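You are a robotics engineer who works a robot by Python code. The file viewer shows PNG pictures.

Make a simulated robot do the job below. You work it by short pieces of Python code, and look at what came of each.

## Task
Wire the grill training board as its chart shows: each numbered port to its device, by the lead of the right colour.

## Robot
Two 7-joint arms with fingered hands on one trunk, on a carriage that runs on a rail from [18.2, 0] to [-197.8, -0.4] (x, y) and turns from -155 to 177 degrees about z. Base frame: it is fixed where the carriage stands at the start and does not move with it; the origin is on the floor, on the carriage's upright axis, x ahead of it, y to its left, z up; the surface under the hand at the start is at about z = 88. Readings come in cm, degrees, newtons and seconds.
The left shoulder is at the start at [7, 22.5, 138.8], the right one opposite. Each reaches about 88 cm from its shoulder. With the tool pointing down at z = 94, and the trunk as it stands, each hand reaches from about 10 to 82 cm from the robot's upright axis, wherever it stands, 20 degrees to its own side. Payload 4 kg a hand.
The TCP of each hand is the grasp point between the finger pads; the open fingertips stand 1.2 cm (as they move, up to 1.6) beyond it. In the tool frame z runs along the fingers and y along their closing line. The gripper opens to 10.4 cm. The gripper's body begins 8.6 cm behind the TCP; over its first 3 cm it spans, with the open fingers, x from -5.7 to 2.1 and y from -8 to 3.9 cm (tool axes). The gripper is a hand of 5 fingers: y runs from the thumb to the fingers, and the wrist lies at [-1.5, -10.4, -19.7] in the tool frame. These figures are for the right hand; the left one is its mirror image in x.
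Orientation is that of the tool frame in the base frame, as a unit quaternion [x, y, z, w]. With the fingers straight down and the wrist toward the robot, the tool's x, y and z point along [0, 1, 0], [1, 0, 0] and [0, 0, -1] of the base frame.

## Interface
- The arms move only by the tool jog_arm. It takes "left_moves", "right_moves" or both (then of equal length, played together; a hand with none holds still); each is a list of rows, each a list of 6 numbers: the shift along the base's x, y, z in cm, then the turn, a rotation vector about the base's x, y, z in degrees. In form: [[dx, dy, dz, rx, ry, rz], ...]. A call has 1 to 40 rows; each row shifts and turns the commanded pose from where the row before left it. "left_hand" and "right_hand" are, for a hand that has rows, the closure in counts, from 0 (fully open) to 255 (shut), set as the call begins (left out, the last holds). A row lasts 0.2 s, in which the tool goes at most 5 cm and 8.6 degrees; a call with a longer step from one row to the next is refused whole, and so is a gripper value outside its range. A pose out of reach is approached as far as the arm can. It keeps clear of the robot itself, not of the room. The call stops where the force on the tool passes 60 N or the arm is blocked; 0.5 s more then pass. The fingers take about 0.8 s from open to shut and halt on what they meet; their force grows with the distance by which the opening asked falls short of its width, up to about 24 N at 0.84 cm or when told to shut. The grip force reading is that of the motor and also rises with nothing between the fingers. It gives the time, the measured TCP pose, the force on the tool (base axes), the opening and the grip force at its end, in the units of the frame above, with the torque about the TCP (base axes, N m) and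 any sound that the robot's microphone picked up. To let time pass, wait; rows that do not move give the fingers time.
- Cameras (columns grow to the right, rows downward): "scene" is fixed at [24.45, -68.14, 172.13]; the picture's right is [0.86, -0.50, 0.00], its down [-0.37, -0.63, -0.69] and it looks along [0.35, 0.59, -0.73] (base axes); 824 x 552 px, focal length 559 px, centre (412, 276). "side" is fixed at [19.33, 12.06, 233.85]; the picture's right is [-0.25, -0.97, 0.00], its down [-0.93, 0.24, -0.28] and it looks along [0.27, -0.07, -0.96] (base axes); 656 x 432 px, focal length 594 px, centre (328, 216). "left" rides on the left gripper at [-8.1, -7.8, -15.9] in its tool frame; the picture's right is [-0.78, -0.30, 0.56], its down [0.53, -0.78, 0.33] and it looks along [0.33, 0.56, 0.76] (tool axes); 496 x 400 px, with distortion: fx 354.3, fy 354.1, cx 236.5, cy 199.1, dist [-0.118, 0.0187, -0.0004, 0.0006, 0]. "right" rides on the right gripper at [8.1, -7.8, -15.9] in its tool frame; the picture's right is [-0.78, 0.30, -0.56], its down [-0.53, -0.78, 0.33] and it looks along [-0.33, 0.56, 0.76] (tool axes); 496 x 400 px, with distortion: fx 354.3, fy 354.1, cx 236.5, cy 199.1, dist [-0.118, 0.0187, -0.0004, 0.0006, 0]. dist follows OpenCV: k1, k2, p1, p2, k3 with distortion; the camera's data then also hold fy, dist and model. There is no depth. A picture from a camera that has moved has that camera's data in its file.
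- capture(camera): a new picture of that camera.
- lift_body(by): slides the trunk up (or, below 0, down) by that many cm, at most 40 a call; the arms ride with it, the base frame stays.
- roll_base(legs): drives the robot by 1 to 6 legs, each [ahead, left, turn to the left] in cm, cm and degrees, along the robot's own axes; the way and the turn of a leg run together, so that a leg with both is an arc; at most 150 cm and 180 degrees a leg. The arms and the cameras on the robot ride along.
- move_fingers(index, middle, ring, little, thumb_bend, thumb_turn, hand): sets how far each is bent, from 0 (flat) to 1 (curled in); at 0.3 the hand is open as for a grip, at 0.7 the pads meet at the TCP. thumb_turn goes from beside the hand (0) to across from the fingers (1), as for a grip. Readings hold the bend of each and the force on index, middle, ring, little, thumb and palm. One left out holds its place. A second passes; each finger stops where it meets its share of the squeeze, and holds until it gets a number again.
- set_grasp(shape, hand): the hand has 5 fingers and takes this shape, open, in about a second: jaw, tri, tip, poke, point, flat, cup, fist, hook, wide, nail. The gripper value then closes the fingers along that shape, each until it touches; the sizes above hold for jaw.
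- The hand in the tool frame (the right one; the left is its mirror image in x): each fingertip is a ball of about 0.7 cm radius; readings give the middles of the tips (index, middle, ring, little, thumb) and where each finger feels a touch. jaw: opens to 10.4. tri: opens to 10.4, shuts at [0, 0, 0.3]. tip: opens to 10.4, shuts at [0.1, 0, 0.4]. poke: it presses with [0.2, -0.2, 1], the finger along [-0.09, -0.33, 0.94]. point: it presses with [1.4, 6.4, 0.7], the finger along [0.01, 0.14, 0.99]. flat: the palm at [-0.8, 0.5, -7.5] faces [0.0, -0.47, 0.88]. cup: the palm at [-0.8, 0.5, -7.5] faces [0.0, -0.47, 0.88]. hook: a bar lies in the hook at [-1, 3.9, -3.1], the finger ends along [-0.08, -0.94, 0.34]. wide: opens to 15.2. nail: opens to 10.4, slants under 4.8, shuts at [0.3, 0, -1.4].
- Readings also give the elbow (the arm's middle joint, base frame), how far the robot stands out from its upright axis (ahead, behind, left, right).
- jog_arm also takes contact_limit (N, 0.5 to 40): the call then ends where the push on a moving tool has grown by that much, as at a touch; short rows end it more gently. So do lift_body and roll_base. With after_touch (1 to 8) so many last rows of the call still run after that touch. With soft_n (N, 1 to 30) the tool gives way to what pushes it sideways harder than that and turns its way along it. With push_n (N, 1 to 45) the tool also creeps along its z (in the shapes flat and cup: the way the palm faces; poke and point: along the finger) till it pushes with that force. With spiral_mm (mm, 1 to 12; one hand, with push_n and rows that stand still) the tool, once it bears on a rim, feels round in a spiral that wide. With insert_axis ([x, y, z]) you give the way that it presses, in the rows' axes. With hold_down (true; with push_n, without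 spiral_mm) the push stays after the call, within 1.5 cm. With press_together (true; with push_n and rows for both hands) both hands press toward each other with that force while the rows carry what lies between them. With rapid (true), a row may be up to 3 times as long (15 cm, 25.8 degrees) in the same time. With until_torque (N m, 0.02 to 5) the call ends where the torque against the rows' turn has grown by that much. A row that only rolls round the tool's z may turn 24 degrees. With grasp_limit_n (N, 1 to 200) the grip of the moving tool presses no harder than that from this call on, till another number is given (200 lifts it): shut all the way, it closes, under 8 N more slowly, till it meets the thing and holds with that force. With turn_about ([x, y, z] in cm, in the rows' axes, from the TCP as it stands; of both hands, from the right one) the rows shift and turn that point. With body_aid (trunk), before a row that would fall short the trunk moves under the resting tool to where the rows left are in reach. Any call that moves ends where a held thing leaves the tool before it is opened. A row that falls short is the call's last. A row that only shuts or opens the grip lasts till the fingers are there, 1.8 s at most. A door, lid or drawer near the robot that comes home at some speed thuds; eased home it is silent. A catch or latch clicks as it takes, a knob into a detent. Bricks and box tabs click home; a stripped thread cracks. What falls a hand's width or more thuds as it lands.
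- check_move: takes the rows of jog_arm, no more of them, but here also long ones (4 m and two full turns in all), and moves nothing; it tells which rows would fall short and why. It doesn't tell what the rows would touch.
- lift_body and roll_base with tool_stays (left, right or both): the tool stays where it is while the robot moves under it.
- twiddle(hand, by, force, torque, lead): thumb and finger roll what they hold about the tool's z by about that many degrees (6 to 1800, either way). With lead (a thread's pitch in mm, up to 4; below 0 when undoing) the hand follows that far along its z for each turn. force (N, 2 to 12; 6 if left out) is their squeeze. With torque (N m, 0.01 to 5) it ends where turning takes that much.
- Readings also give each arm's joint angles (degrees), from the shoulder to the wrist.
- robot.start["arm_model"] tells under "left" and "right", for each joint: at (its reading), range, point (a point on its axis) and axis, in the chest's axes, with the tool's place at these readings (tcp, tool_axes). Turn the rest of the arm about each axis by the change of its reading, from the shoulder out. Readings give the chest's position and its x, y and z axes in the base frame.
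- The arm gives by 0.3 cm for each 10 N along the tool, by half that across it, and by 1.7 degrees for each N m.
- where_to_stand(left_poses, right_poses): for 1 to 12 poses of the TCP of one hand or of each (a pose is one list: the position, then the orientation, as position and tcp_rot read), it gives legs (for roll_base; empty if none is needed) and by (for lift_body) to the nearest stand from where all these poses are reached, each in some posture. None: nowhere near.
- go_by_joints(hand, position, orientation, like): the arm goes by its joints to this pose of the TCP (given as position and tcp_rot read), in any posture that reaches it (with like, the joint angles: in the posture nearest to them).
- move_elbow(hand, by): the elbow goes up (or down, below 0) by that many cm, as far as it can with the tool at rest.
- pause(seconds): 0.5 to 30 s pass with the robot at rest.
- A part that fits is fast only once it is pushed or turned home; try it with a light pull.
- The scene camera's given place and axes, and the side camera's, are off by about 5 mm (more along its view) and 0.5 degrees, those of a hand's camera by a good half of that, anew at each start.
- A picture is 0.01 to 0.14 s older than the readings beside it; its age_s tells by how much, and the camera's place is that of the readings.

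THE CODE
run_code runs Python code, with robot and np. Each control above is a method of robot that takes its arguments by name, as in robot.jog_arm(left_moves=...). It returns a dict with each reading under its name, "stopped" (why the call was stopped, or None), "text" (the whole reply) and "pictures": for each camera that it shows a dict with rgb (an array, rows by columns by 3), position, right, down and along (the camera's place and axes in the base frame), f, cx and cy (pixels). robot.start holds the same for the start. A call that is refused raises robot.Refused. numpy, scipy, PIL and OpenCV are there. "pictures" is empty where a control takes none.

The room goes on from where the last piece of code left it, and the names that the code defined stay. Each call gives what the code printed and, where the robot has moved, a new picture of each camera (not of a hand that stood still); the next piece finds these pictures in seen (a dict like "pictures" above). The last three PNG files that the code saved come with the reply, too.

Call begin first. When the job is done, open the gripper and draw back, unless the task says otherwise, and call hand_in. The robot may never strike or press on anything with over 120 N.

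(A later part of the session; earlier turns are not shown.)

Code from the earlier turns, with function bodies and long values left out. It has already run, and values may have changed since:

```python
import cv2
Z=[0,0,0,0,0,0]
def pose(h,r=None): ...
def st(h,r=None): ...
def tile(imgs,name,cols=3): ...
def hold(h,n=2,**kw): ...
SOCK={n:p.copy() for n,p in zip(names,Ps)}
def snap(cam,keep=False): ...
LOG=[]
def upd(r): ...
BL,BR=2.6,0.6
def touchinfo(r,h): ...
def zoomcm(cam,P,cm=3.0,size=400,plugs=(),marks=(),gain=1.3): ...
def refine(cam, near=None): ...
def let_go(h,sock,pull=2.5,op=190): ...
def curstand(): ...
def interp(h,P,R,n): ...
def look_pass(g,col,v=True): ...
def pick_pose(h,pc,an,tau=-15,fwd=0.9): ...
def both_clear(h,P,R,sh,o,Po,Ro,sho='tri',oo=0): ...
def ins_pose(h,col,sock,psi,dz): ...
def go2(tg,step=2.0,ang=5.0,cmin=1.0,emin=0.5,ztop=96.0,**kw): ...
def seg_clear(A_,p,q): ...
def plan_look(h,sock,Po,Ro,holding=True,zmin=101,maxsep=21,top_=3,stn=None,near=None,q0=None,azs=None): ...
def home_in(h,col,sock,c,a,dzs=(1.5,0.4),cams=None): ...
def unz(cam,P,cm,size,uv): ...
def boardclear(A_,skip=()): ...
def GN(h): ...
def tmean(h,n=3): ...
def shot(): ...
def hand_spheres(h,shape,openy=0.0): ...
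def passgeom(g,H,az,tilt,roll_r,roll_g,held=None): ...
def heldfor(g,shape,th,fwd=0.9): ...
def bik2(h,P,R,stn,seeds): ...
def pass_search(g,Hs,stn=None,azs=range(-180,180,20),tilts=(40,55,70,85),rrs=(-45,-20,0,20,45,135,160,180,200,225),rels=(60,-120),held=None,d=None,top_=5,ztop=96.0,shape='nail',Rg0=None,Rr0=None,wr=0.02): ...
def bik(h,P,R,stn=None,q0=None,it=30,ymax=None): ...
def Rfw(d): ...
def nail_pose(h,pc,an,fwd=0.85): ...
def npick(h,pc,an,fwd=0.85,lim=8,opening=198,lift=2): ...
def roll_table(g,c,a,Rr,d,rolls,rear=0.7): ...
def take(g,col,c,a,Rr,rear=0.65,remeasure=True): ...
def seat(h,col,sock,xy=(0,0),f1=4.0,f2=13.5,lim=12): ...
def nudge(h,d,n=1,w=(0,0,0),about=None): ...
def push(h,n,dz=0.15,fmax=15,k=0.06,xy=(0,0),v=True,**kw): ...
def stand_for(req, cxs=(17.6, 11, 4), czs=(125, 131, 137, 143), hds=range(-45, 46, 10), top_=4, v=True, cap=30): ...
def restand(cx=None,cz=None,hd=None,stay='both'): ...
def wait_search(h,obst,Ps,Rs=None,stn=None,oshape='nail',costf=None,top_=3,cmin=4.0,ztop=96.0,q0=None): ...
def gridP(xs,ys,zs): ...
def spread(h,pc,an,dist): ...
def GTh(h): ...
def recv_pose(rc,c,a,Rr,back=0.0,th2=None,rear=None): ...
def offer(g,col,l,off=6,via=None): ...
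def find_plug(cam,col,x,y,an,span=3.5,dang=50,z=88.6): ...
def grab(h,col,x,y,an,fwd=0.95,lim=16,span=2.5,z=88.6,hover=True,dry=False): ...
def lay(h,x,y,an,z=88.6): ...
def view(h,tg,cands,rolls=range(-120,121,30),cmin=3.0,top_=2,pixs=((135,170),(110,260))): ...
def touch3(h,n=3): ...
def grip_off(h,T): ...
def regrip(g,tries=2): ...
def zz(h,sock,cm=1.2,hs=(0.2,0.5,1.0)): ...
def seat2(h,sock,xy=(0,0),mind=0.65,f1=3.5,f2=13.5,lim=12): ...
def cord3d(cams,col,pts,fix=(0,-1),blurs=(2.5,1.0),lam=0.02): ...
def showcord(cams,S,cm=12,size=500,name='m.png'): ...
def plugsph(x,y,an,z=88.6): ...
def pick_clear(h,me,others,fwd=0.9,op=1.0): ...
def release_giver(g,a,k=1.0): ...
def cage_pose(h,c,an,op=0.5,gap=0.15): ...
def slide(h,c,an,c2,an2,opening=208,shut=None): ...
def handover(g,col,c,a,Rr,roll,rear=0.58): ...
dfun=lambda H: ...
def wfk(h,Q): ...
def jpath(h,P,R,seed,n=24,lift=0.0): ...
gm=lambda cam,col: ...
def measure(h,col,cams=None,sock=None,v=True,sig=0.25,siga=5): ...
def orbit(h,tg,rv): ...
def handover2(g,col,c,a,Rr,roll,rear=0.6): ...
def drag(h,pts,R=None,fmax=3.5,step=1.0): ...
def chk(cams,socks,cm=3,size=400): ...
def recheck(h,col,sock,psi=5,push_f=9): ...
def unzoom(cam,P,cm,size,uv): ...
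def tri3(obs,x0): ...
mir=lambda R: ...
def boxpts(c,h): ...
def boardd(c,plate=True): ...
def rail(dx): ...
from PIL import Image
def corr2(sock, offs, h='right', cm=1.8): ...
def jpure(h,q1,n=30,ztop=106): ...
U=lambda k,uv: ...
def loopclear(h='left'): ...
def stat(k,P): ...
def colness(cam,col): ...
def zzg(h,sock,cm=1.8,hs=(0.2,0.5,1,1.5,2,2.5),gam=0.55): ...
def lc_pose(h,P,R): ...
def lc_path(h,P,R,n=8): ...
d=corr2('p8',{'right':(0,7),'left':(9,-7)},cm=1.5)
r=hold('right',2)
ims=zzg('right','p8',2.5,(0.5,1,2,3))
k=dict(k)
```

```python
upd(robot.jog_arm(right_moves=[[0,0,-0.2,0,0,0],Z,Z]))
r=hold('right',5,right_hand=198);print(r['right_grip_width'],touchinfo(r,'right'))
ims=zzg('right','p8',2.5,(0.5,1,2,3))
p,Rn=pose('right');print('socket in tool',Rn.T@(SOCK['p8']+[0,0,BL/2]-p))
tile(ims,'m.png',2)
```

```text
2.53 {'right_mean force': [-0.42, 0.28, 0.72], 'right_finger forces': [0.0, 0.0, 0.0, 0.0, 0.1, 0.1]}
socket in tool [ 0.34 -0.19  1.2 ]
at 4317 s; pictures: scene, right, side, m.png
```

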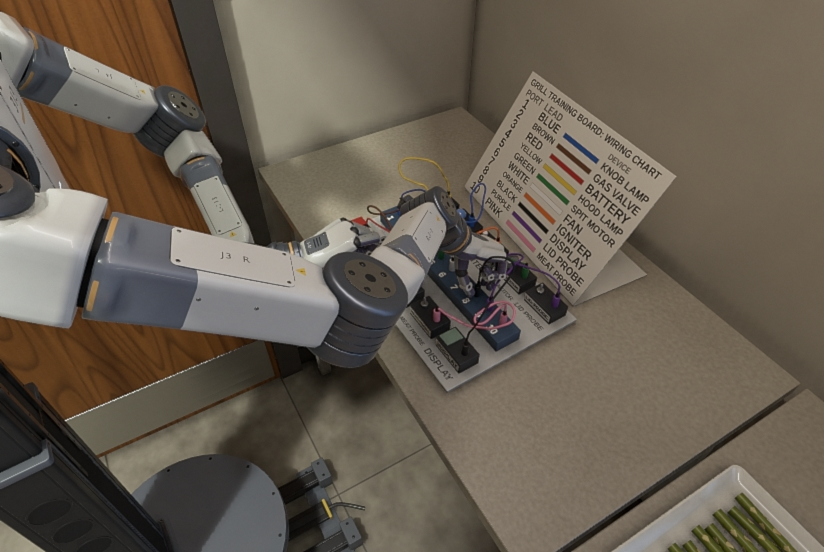

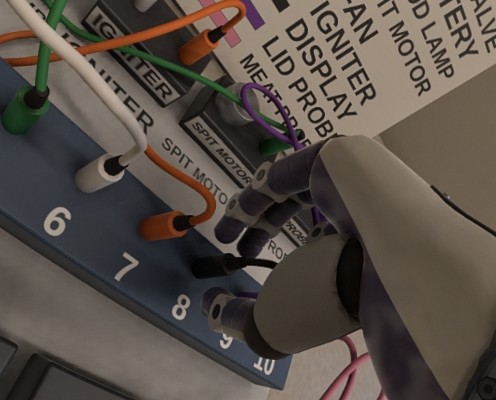

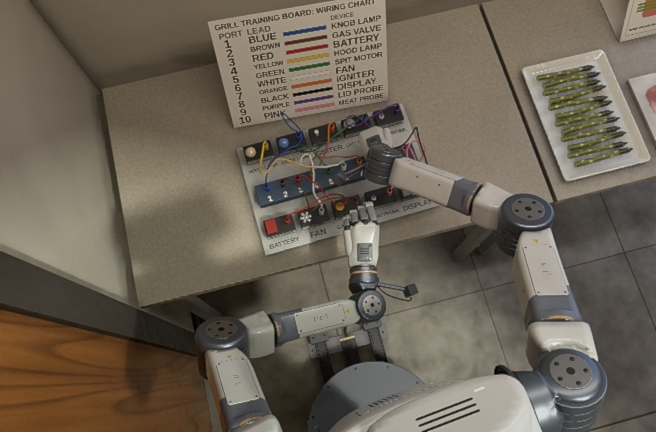

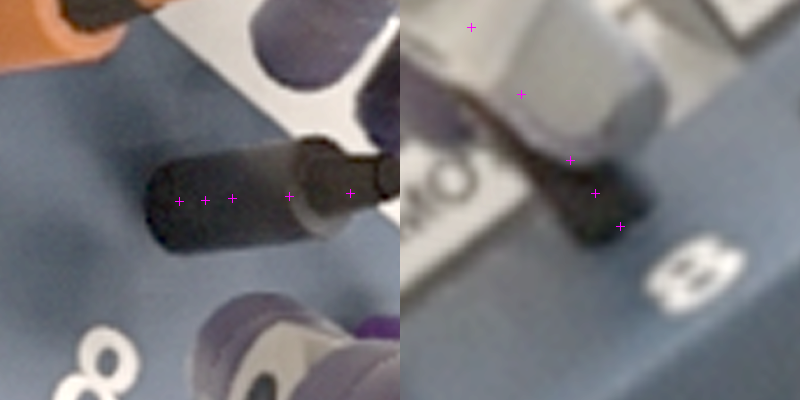

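```python
d=Rn@np.array([0.24,-0.12,0.33]);upd(robot.jog_arm(right_moves=[[*map(float,d),0,0,0],Z,Z]))
r=hold('right',7,right_hand=255,grasp_limit_n=10);print('gripped',touchinfo(r,'right'))
t=r.get('right_touch')
if t and all(t[i] is not None for i in(0,1,4)):
    s=push('right',10,0.13,8.5);print('snap' if s else 'no new snap')
    print(let_go('right','p8',op=196))
for n in ('left','right'):
    Image.fromarray(snap(n)['rgb']).resize((992,800)).save(n+'.png')
```

```text
gripped {'right_mean force': [-0.32, 0.07, 0.42], 'right_finger forces': [6.7, 3.8, 0.0, 0.0, 9.7, 0.0], 'right_touch': [[0.63, 0.64, 0.46], [-0.31, 0.17, 0.13], None, None, [0.14, -0.52, 0.27]]}
0 [ 70.53 -13.31  94.19] F [-1.01  0.1   1.62] ff [7.0, 4.3, 9.7] ty [0.58, 0.2, -0.42]
1 [ 70.48 -13.35  94.17] F [-0.49 -0.04  4.46] ff [6.7, 4.6, 10.3] ty [0.55, 0.24, -0.42]
2 [ 70.47 -13.34  94.14] F [-0.2  -0.05  6.11] ff [7.0, 4.7, 10.5] ty [0.63, 0.14, -0.48]
3 [ 70.54 -13.23  94.01] F [-0.79 -0.93  7.49] ff [6.8, 5.1, 10.4] ty [0.58, 0.22, -0.4]
4 [ 70.51 -13.25  93.97] F [0.1  0.28 9.06] ff [7.3, 5.0, 10.8] ty [0.72, 0.17, -0.33]
no new snap
pull [0.34, 1.13, -3.18] rose 0.05 gf 10.0
open 2.49 [0.0, 0.1, 0.0, 0.0, 0.0, 0.0]
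[ 70.49 -13.37  98.13] None
True
at 4333 s; pictures: scene, right, side, left.png, right.png
```

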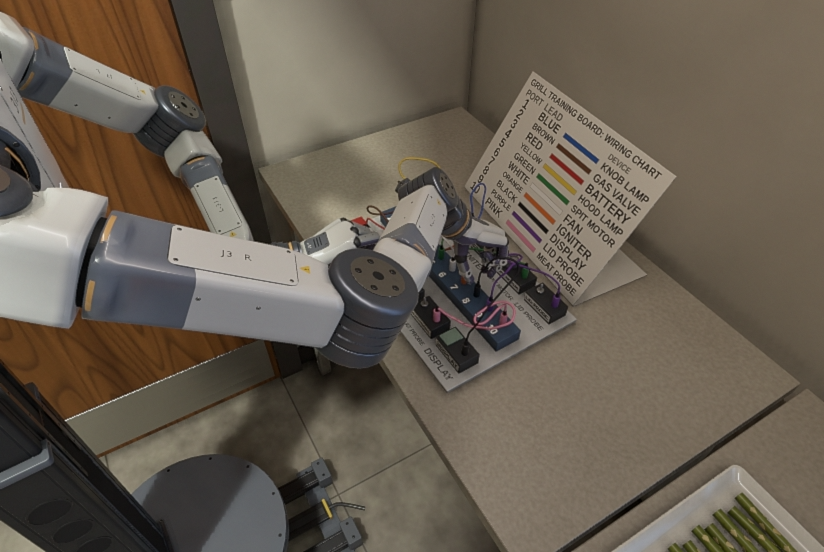

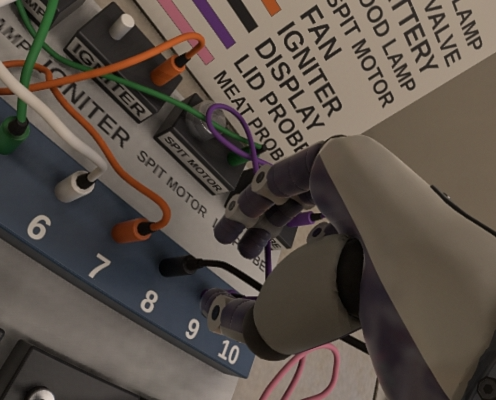

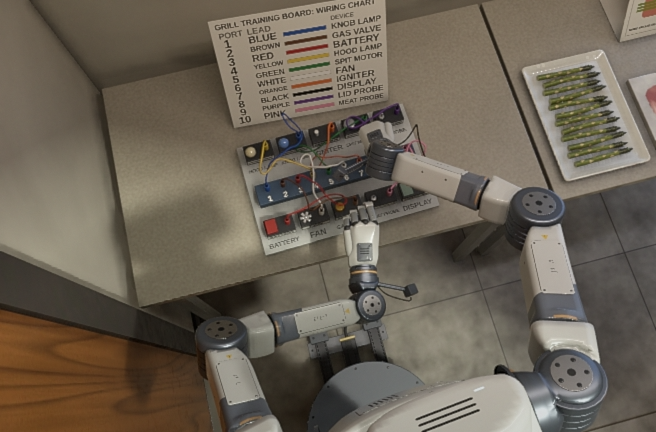

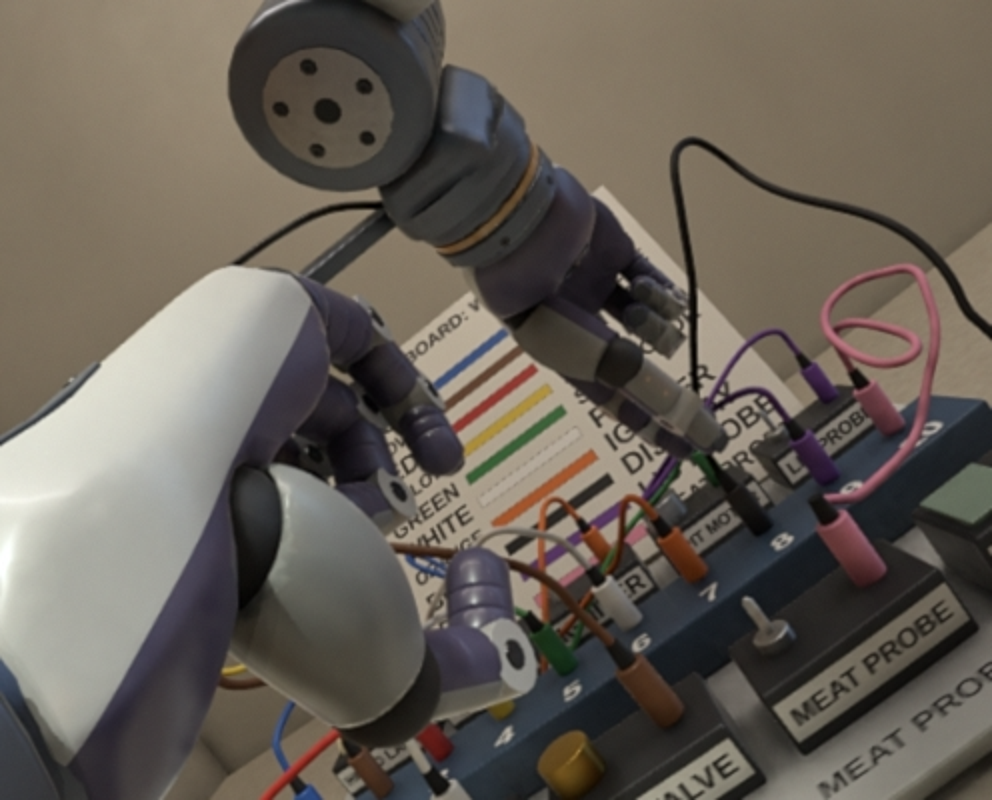

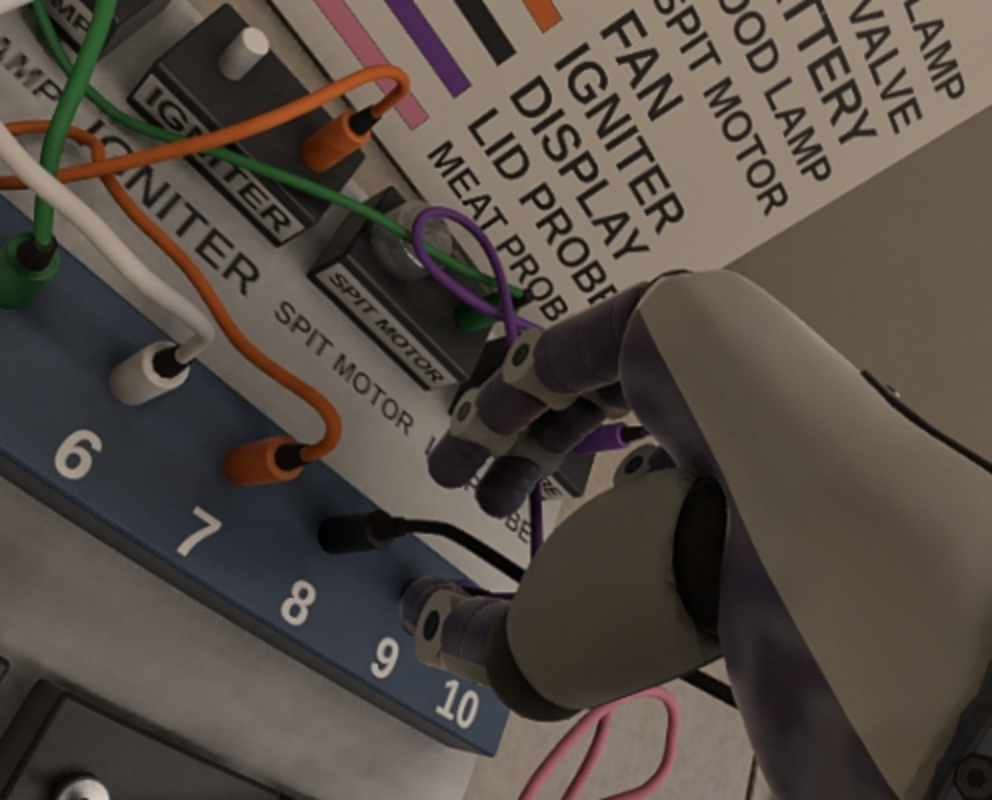

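```python
p=pose('right')[0]
print(drag('right',[p+[0,1.0,3],p+[-0.5,2,8],p+[-2,2.5,15]],fmax=2.5,step=1.0))
def chk2(n,socks,cm=2.6,size=300):
    k=refine(snap(n)) if n in('left','right') else snap(n);k=dict(k);k['rgb']=(255*(k['rgb']/255.)**0.7).astype(np.uint8);ims=[]
    for s in socks:
        small=s in('p9','p10','lid','meat');c=SOCK[s]+[0,0,BL/2]
        im=zoomcm(k,c,cm,size,[(c,np.array([0,0,-1.]),small)],gain=1.25);cv2.putText(im,s,(4,20),0,0.7,(255,255,0),2);ims.append(im)
    return ims
tile(chk2('left',['p5','p6','p7','p8','p9','p10','gas','meat','ign','spit','lid']),'m.png',4)
Image.fromarray(snap('right')['rgb']).resize((992,800)).save('right.png')
```

```text
[ 70.37 -12.36 100.97] [-0.07, 0.23, -0.08]
[ 69.9  -11.27 106.1 ] [0.3, 0.25, -0.19]
[ 68.38 -10.9  113.16] [0.19, -0.31, 0.27]
True
at 4343 s; pictures: scene, right, side, m.png, right.png
```

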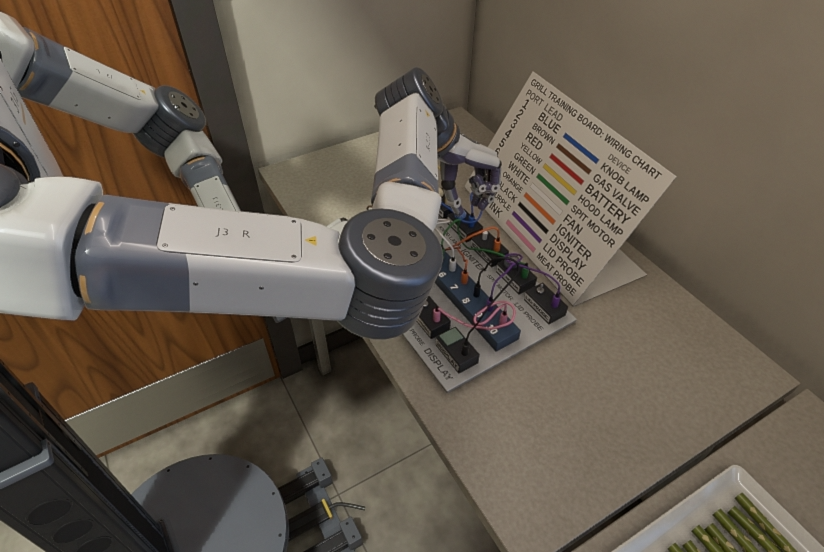

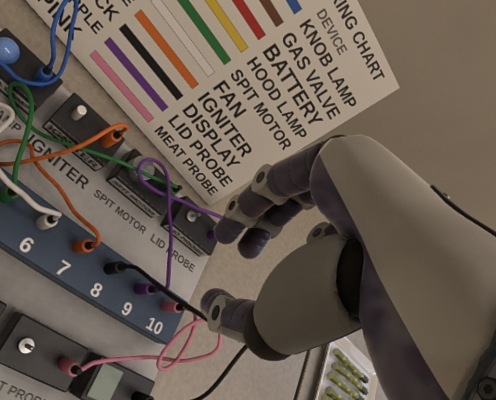

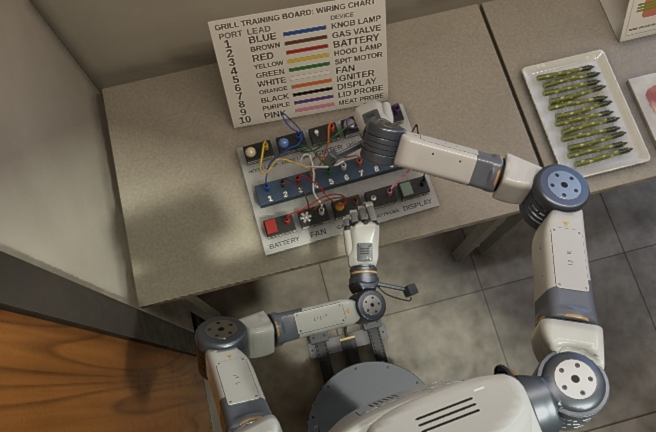

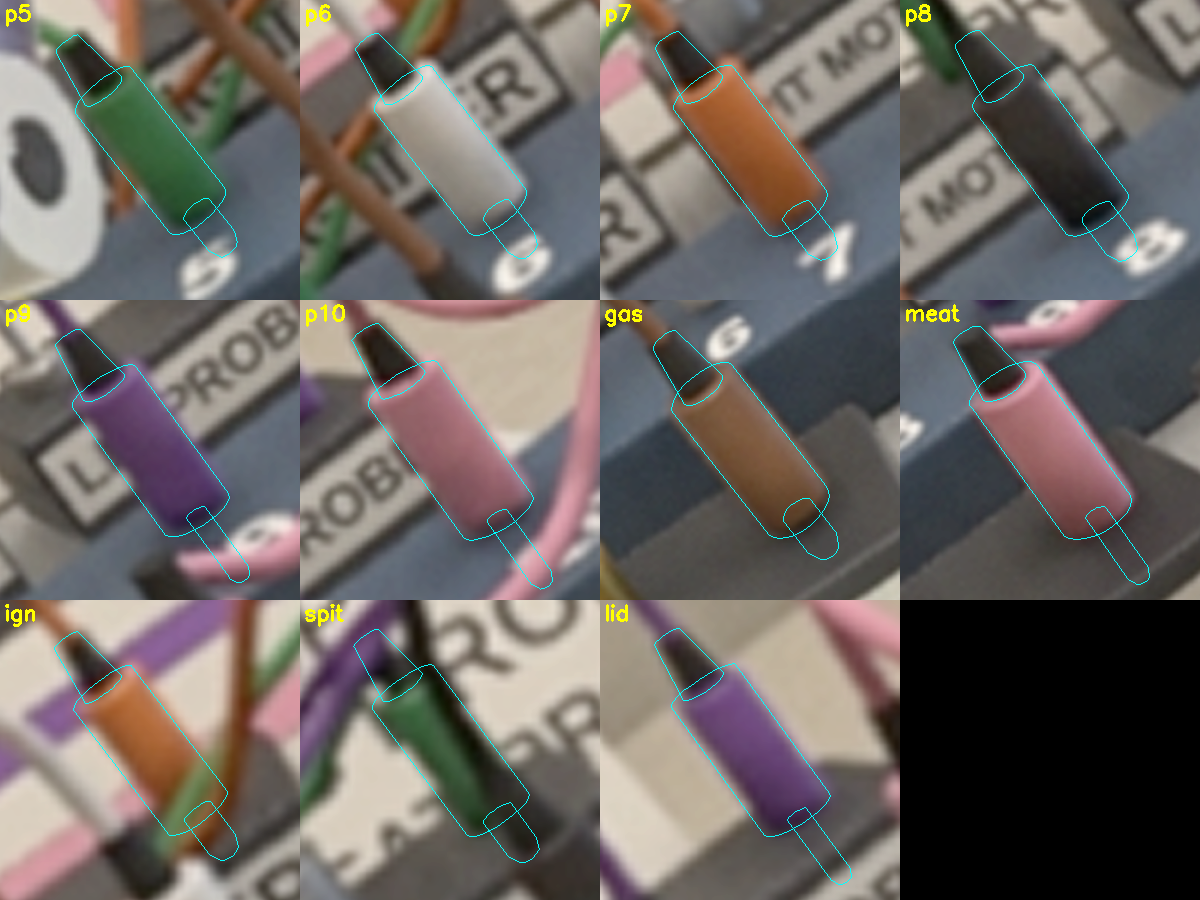

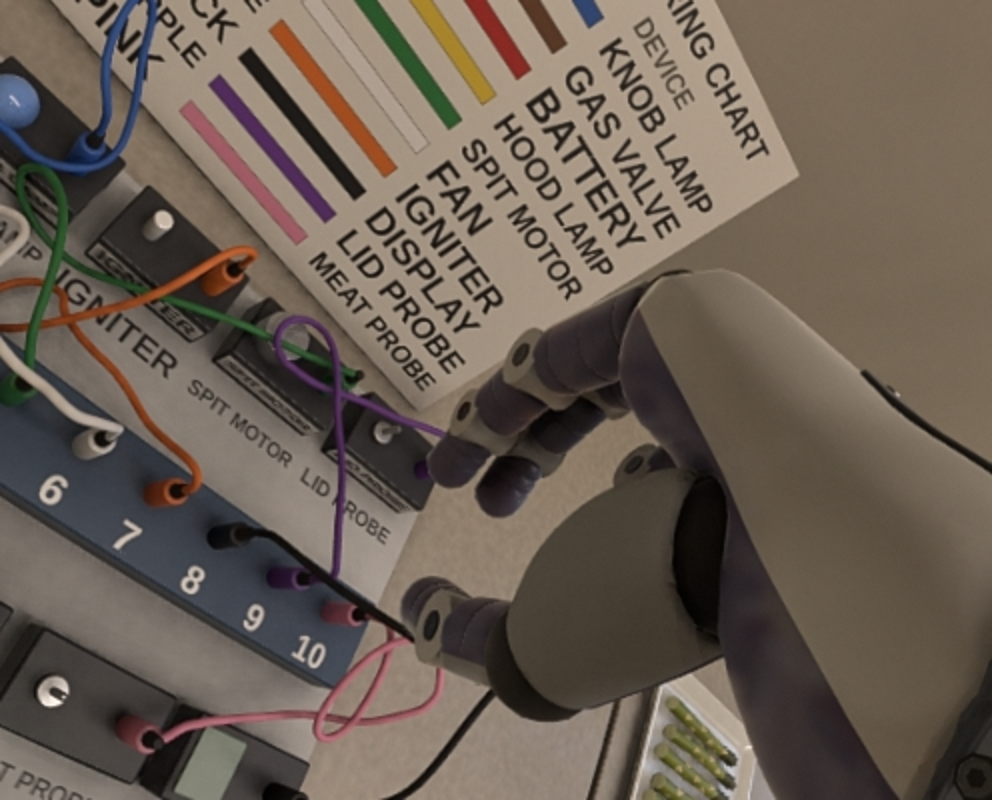

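```python
Rl=pose('left')[1]
go2({'left':([48,-5,104],Rl),'right':([62,-14,119],None)},step=1.5,ztop=99)
upd(robot.move_elbow(hand='left',by=-5));st('left')
go2({'left':([47,6,103.5],Rl)},step=1.5,ztop=99);print(loopclear())
A_=chk2('left',['p3','p4','fan','spit','disp','knob'])
go2({'left':([47,17,103.5],Rl)},step=1.5,ztop=99);print(loopclear())
B_=chk2('left',['p1','p2','p3','p4','bat','fan','hood','knob'])
tile(A_,'a.png',3);tile(B_,'b.png',4)
```

```text
path: hands 12.2 (end 16.3) | left marg 36 ely 32 env [11.6  4.7 36.4 13.3] | right marg 27 ely -35 env [23.8 12.8 26.3 53.3]
left p [ 48.06  -5.13 104.02] z [ 0.8  -0.14 -0.59] y [ 0.57 -0.16  0.81] F [-0.7, 0.8, 0.8] w 2.28 gf 0.1 q [42.1, 15.4, -107.5, 100.5, -55.1, -85.2, 101.8] elb [28.94, 31.07, 117.09] stop: None
right p [ 62.16 -13.92 119.05] z [-0.02 -0.24 -0.97] y [ 1.    0.06 -0.04] F [0.0, 0.2, -0.1] w 2.49 gf 0.0 q [74.8, 38.1, -75.9, 104.8, 42.9, -91.3, 56.7] elb [38.24, -39.9, 134.81] stop: None
left p [ 47.9   -5.25 103.97] z [ 0.79 -0.14 -0.59] y [ 0.57 -0.17  0.8 ] F [-0.5, -0.5, -0.2] w 2.28 gf 0.0 q [24.8, 17.5, -87.5, 100.5, -66.9, -69.8, 92.8] elb [21.46, 31.9, 112.15] stop: None
path: hands 16.3 (end 23.4) | left marg 34 ely 39 env [17.  11.  43.1  6.4]
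left p [ 47.18   6.11 103.68] z [ 0.79 -0.14 -0.59] y [ 0.57 -0.16  0.8 ] F [0.4, 0.5, 0.2] w 2.28 gf 0.1 q [-0.5, 29.4, -57.0, 110.5, -80.9, -44.3, 94.7] elb [7.89, 38.07, 111.55] stop: None
9.9
path: hands 23.3 (end 28.5) | left marg 31 ely 39 env [17.  11.4 43.6  6.5]
left p [ 47.09  16.97 103.34] z [ 0.8  -0.14 -0.59] y [ 0.57 -0.16  0.81] F [-0.9, -0.5, 0.3] w 2.28 gf 0.0 q [-20.6, 28.0, -24.6, 113.5, -100.5, -18.9, 113.3] elb [-2.25, 37.28, 112.8] stop: None
14.6
at 4357 s; pictures: scene, right, left, side, a.png, b.png
```

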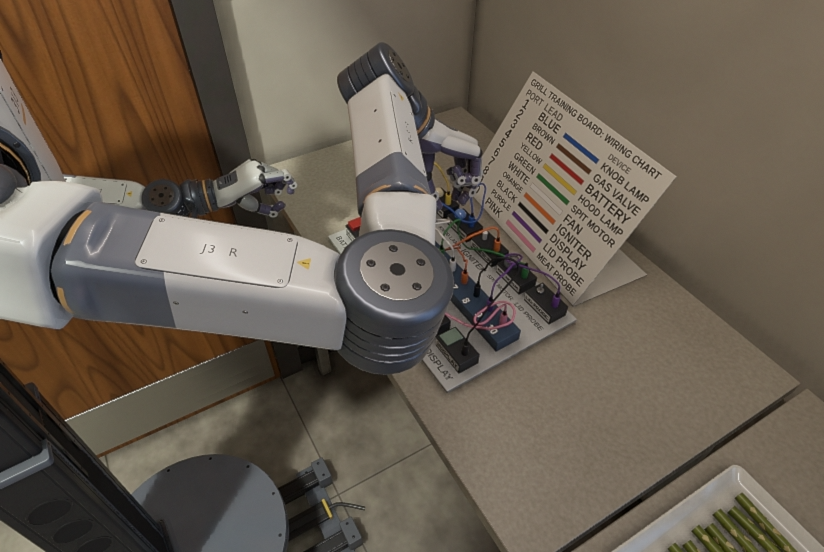

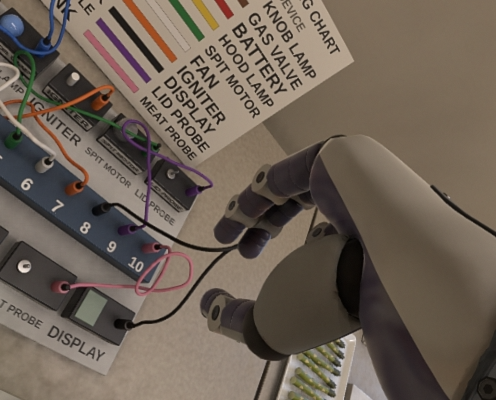

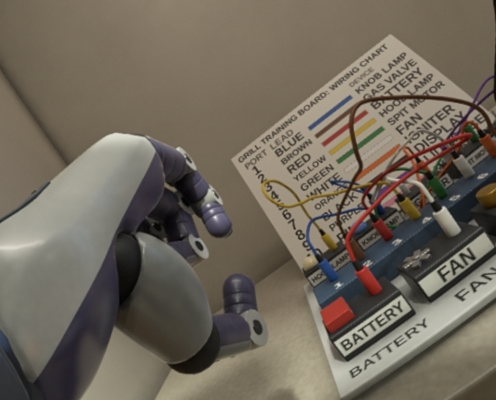

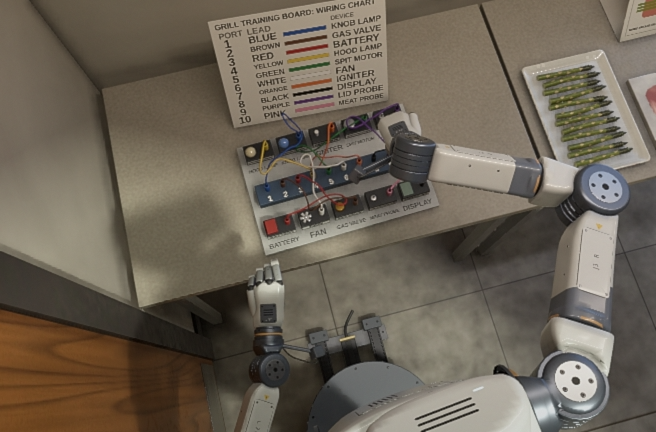

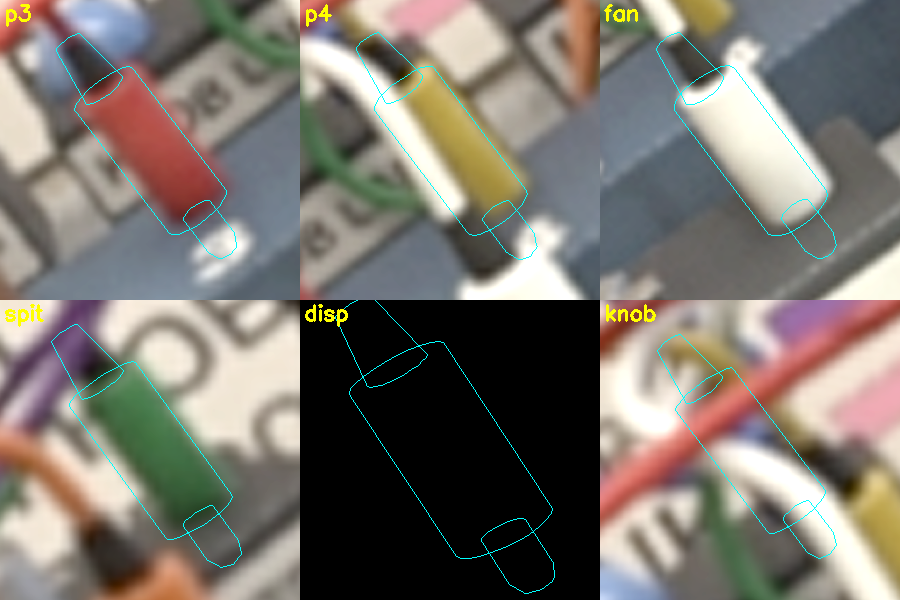

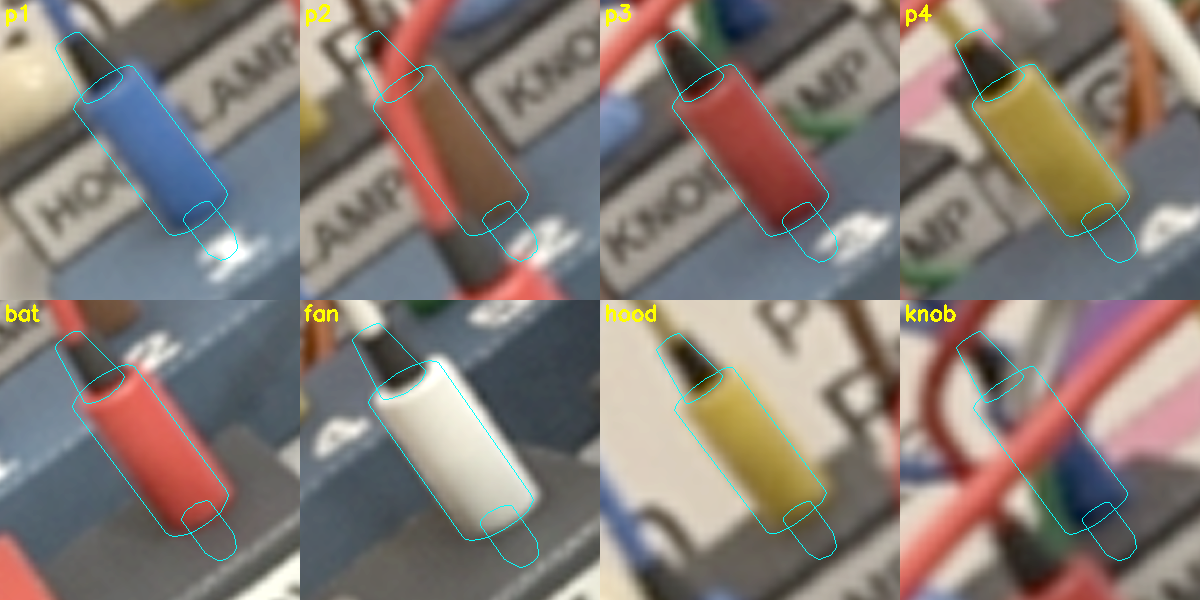

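```python
C_=chk2('right',['disp','knob'])+chk2('scene',['disp','knob'])
go2({'left':([45,10,110],Rl),'right':([52,-24,118],None)},step=1.5,ztop=103)
rail(-18)
upd(robot.jog_arm(left_moves=[Z]*6,right_moves=[Z]*6,left_hand=0,right_hand=0))
upd(robot.pause(seconds=5));st('left');st('right');print(curstand())
tile(C_,'m.png',4)
k=snap('side');k2=snap('scene')
tile([zoomcm(k,np.array([72,-4,94.]),27,760,gain=1.2),zoomcm(k2,np.array([72,-4,94.]),27,760,gain=1.2)],'b.png',2)
S0=robot.start['pictures']
tile([np.concatenate([S0['scene']['rgb'],k2['rgb']],1),np.concatenate([S0['side']['rgb'],k['rgb']],1)],'c.png',1)
```

```text
path: hands 23.9 (end 23.9) | left marg 18 ely 38 env [16.9  9.7 43.5  7.6] | right marg 15 ely -40 env [28.7 13.9 34.6 56.3]
left p [ 44.86  10.02 110.06] z [ 0.8  -0.13 -0.59] y [ 0.57 -0.16  0.8 ] F [-0.6, 0.8, 0.2] w 2.28 gf 0.1 q [-22.8, 19.2, -29.3, 126.3, -69.2, -21.0, 69.1] elb [-3.82, 32.41, 111.12] stop: None
right p [ 52.06 -24.1  117.92] z [-0.02 -0.23 -0.97] y [ 1.    0.06 -0.04] F [0.2, 0.4, 0.9] w 2.49 gf 0.1 q [69.4, 62.3, -74.7, 128.8, 44.0, -88.4, 59.3] elb [28.21, -50.3, 136.07] stop: None
left p [ 27.02  10.08 110.11] z [ 0.8  -0.13 -0.59] y [ 0.57 -0.16  0.8 ] F [0.0, -0.4, -0.4] w 9.81 gf 0.0 q [-22.9, 19.2, -29.3, 126.3, -69.2, -21.0, 69.1] elb [-21.94, 32.44, 111.35] stop: None
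right p [ 33.98 -24.05 118.05] z [-0.02 -0.24 -0.97] y [ 1.    0.06 -0.04] F [0.2, 0.2, 0.2] w 9.83 gf 0.1 q [69.4, 62.4, -74.8, 128.8, 44.0, -88.3, 59.3] elb [10.26, -50.2, 136.35] stop: None
(np.float64(-15.98), np.float64(142.04), np.float64(3.158536600022209))
at 4375 s; pictures: scene, right, left, side, m.png, b.png, c.png
```

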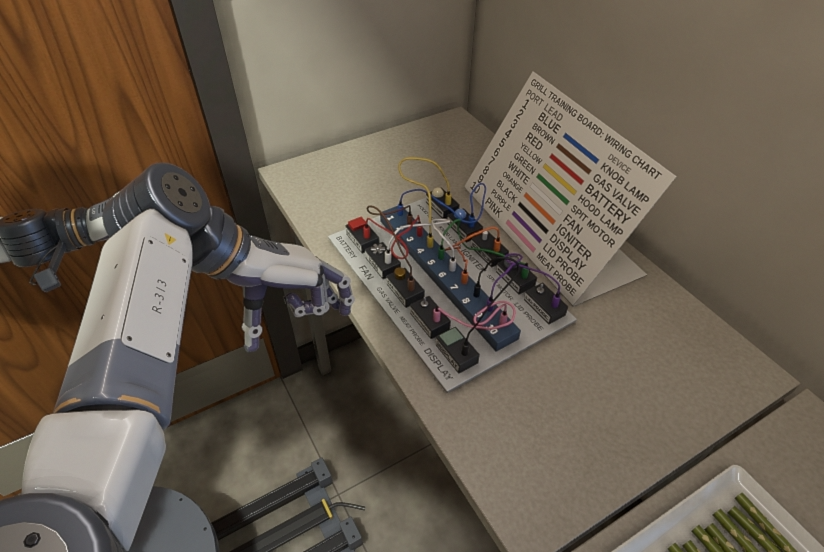

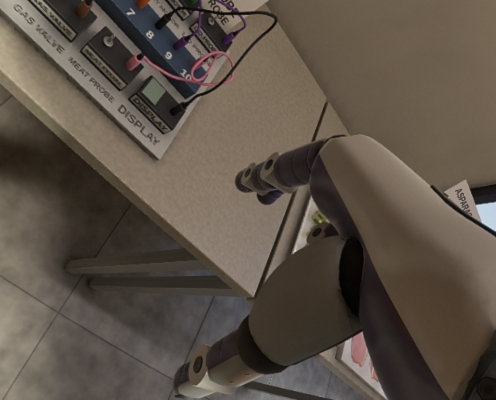

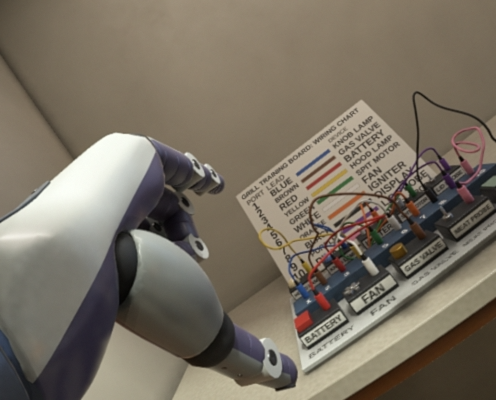

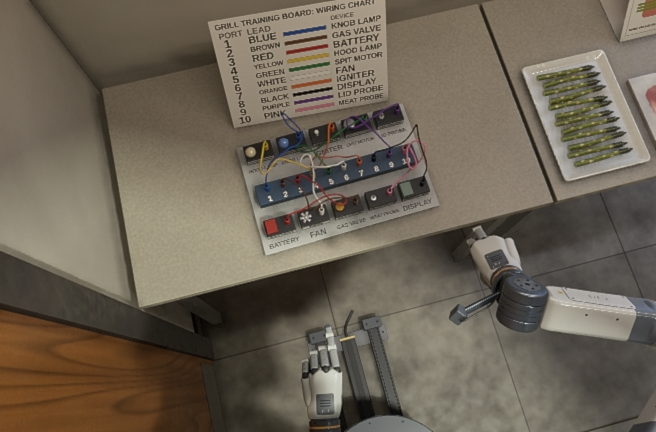

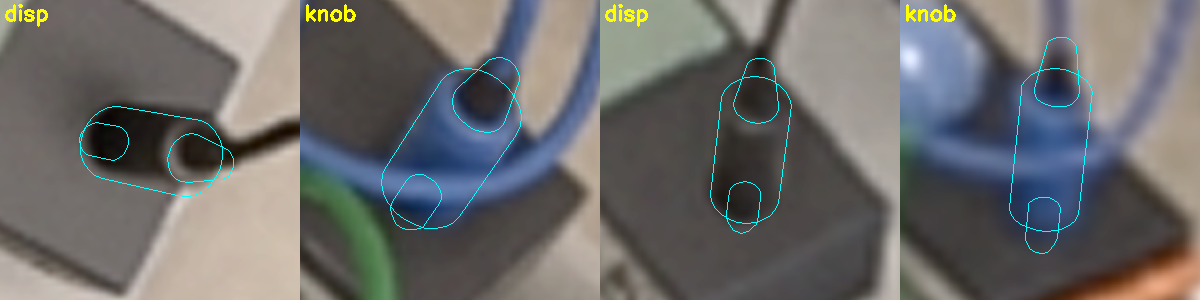

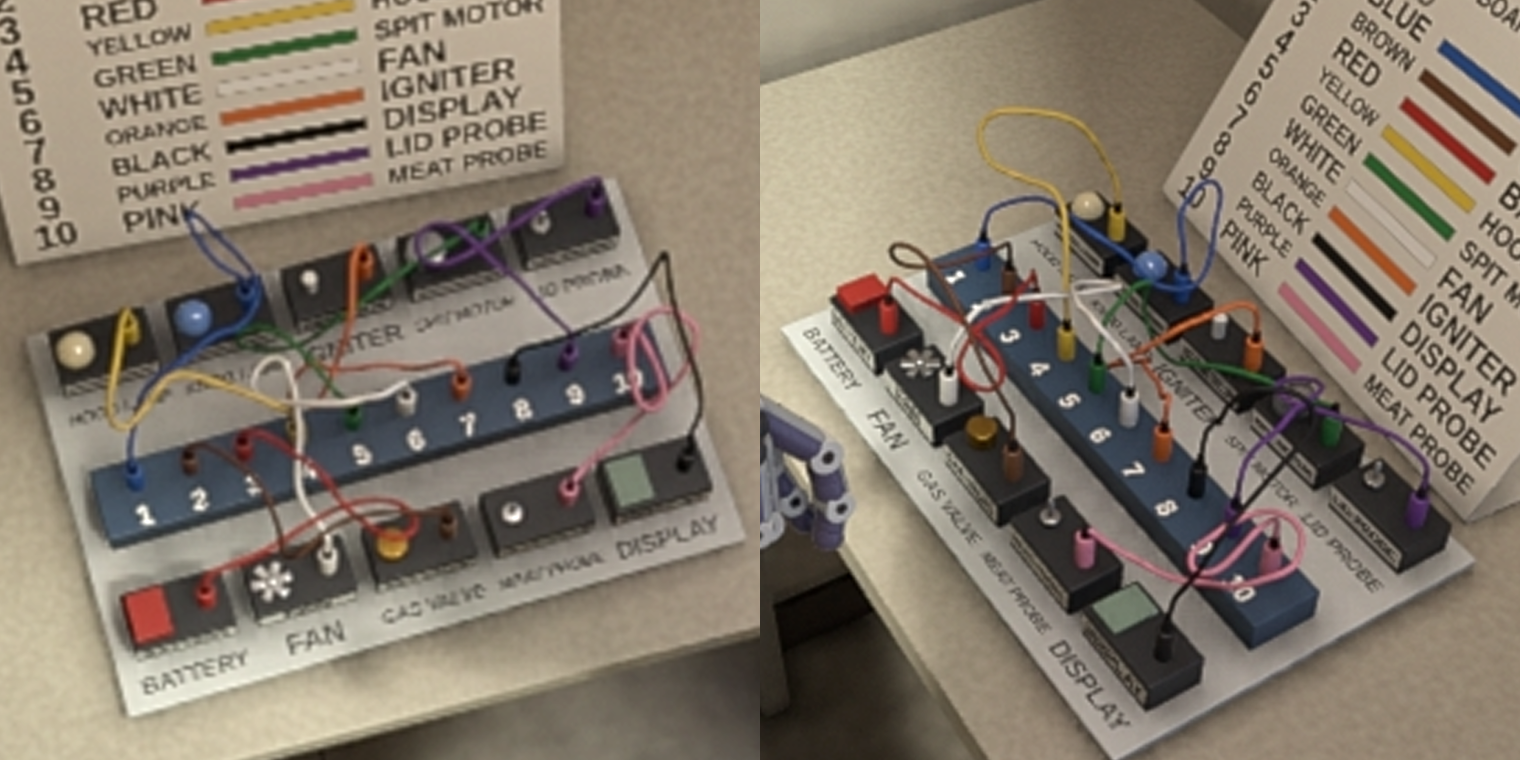

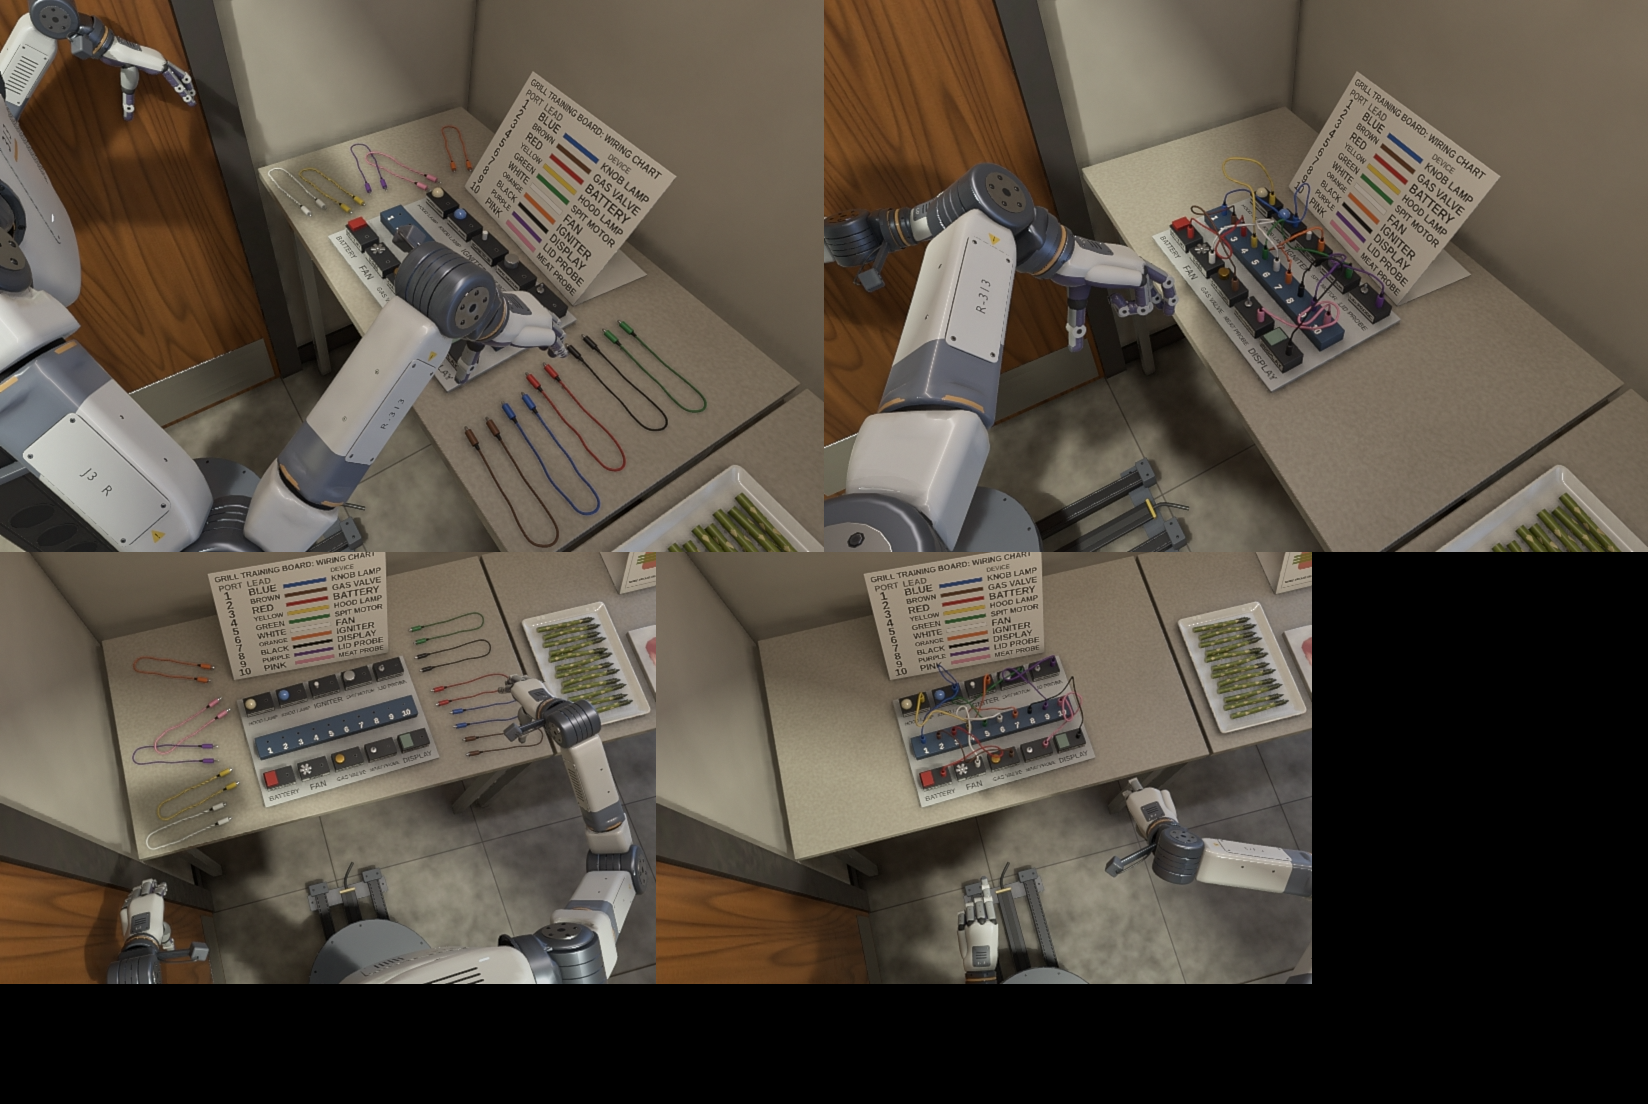

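Request:
hand_in()

```text
Handed in.
```

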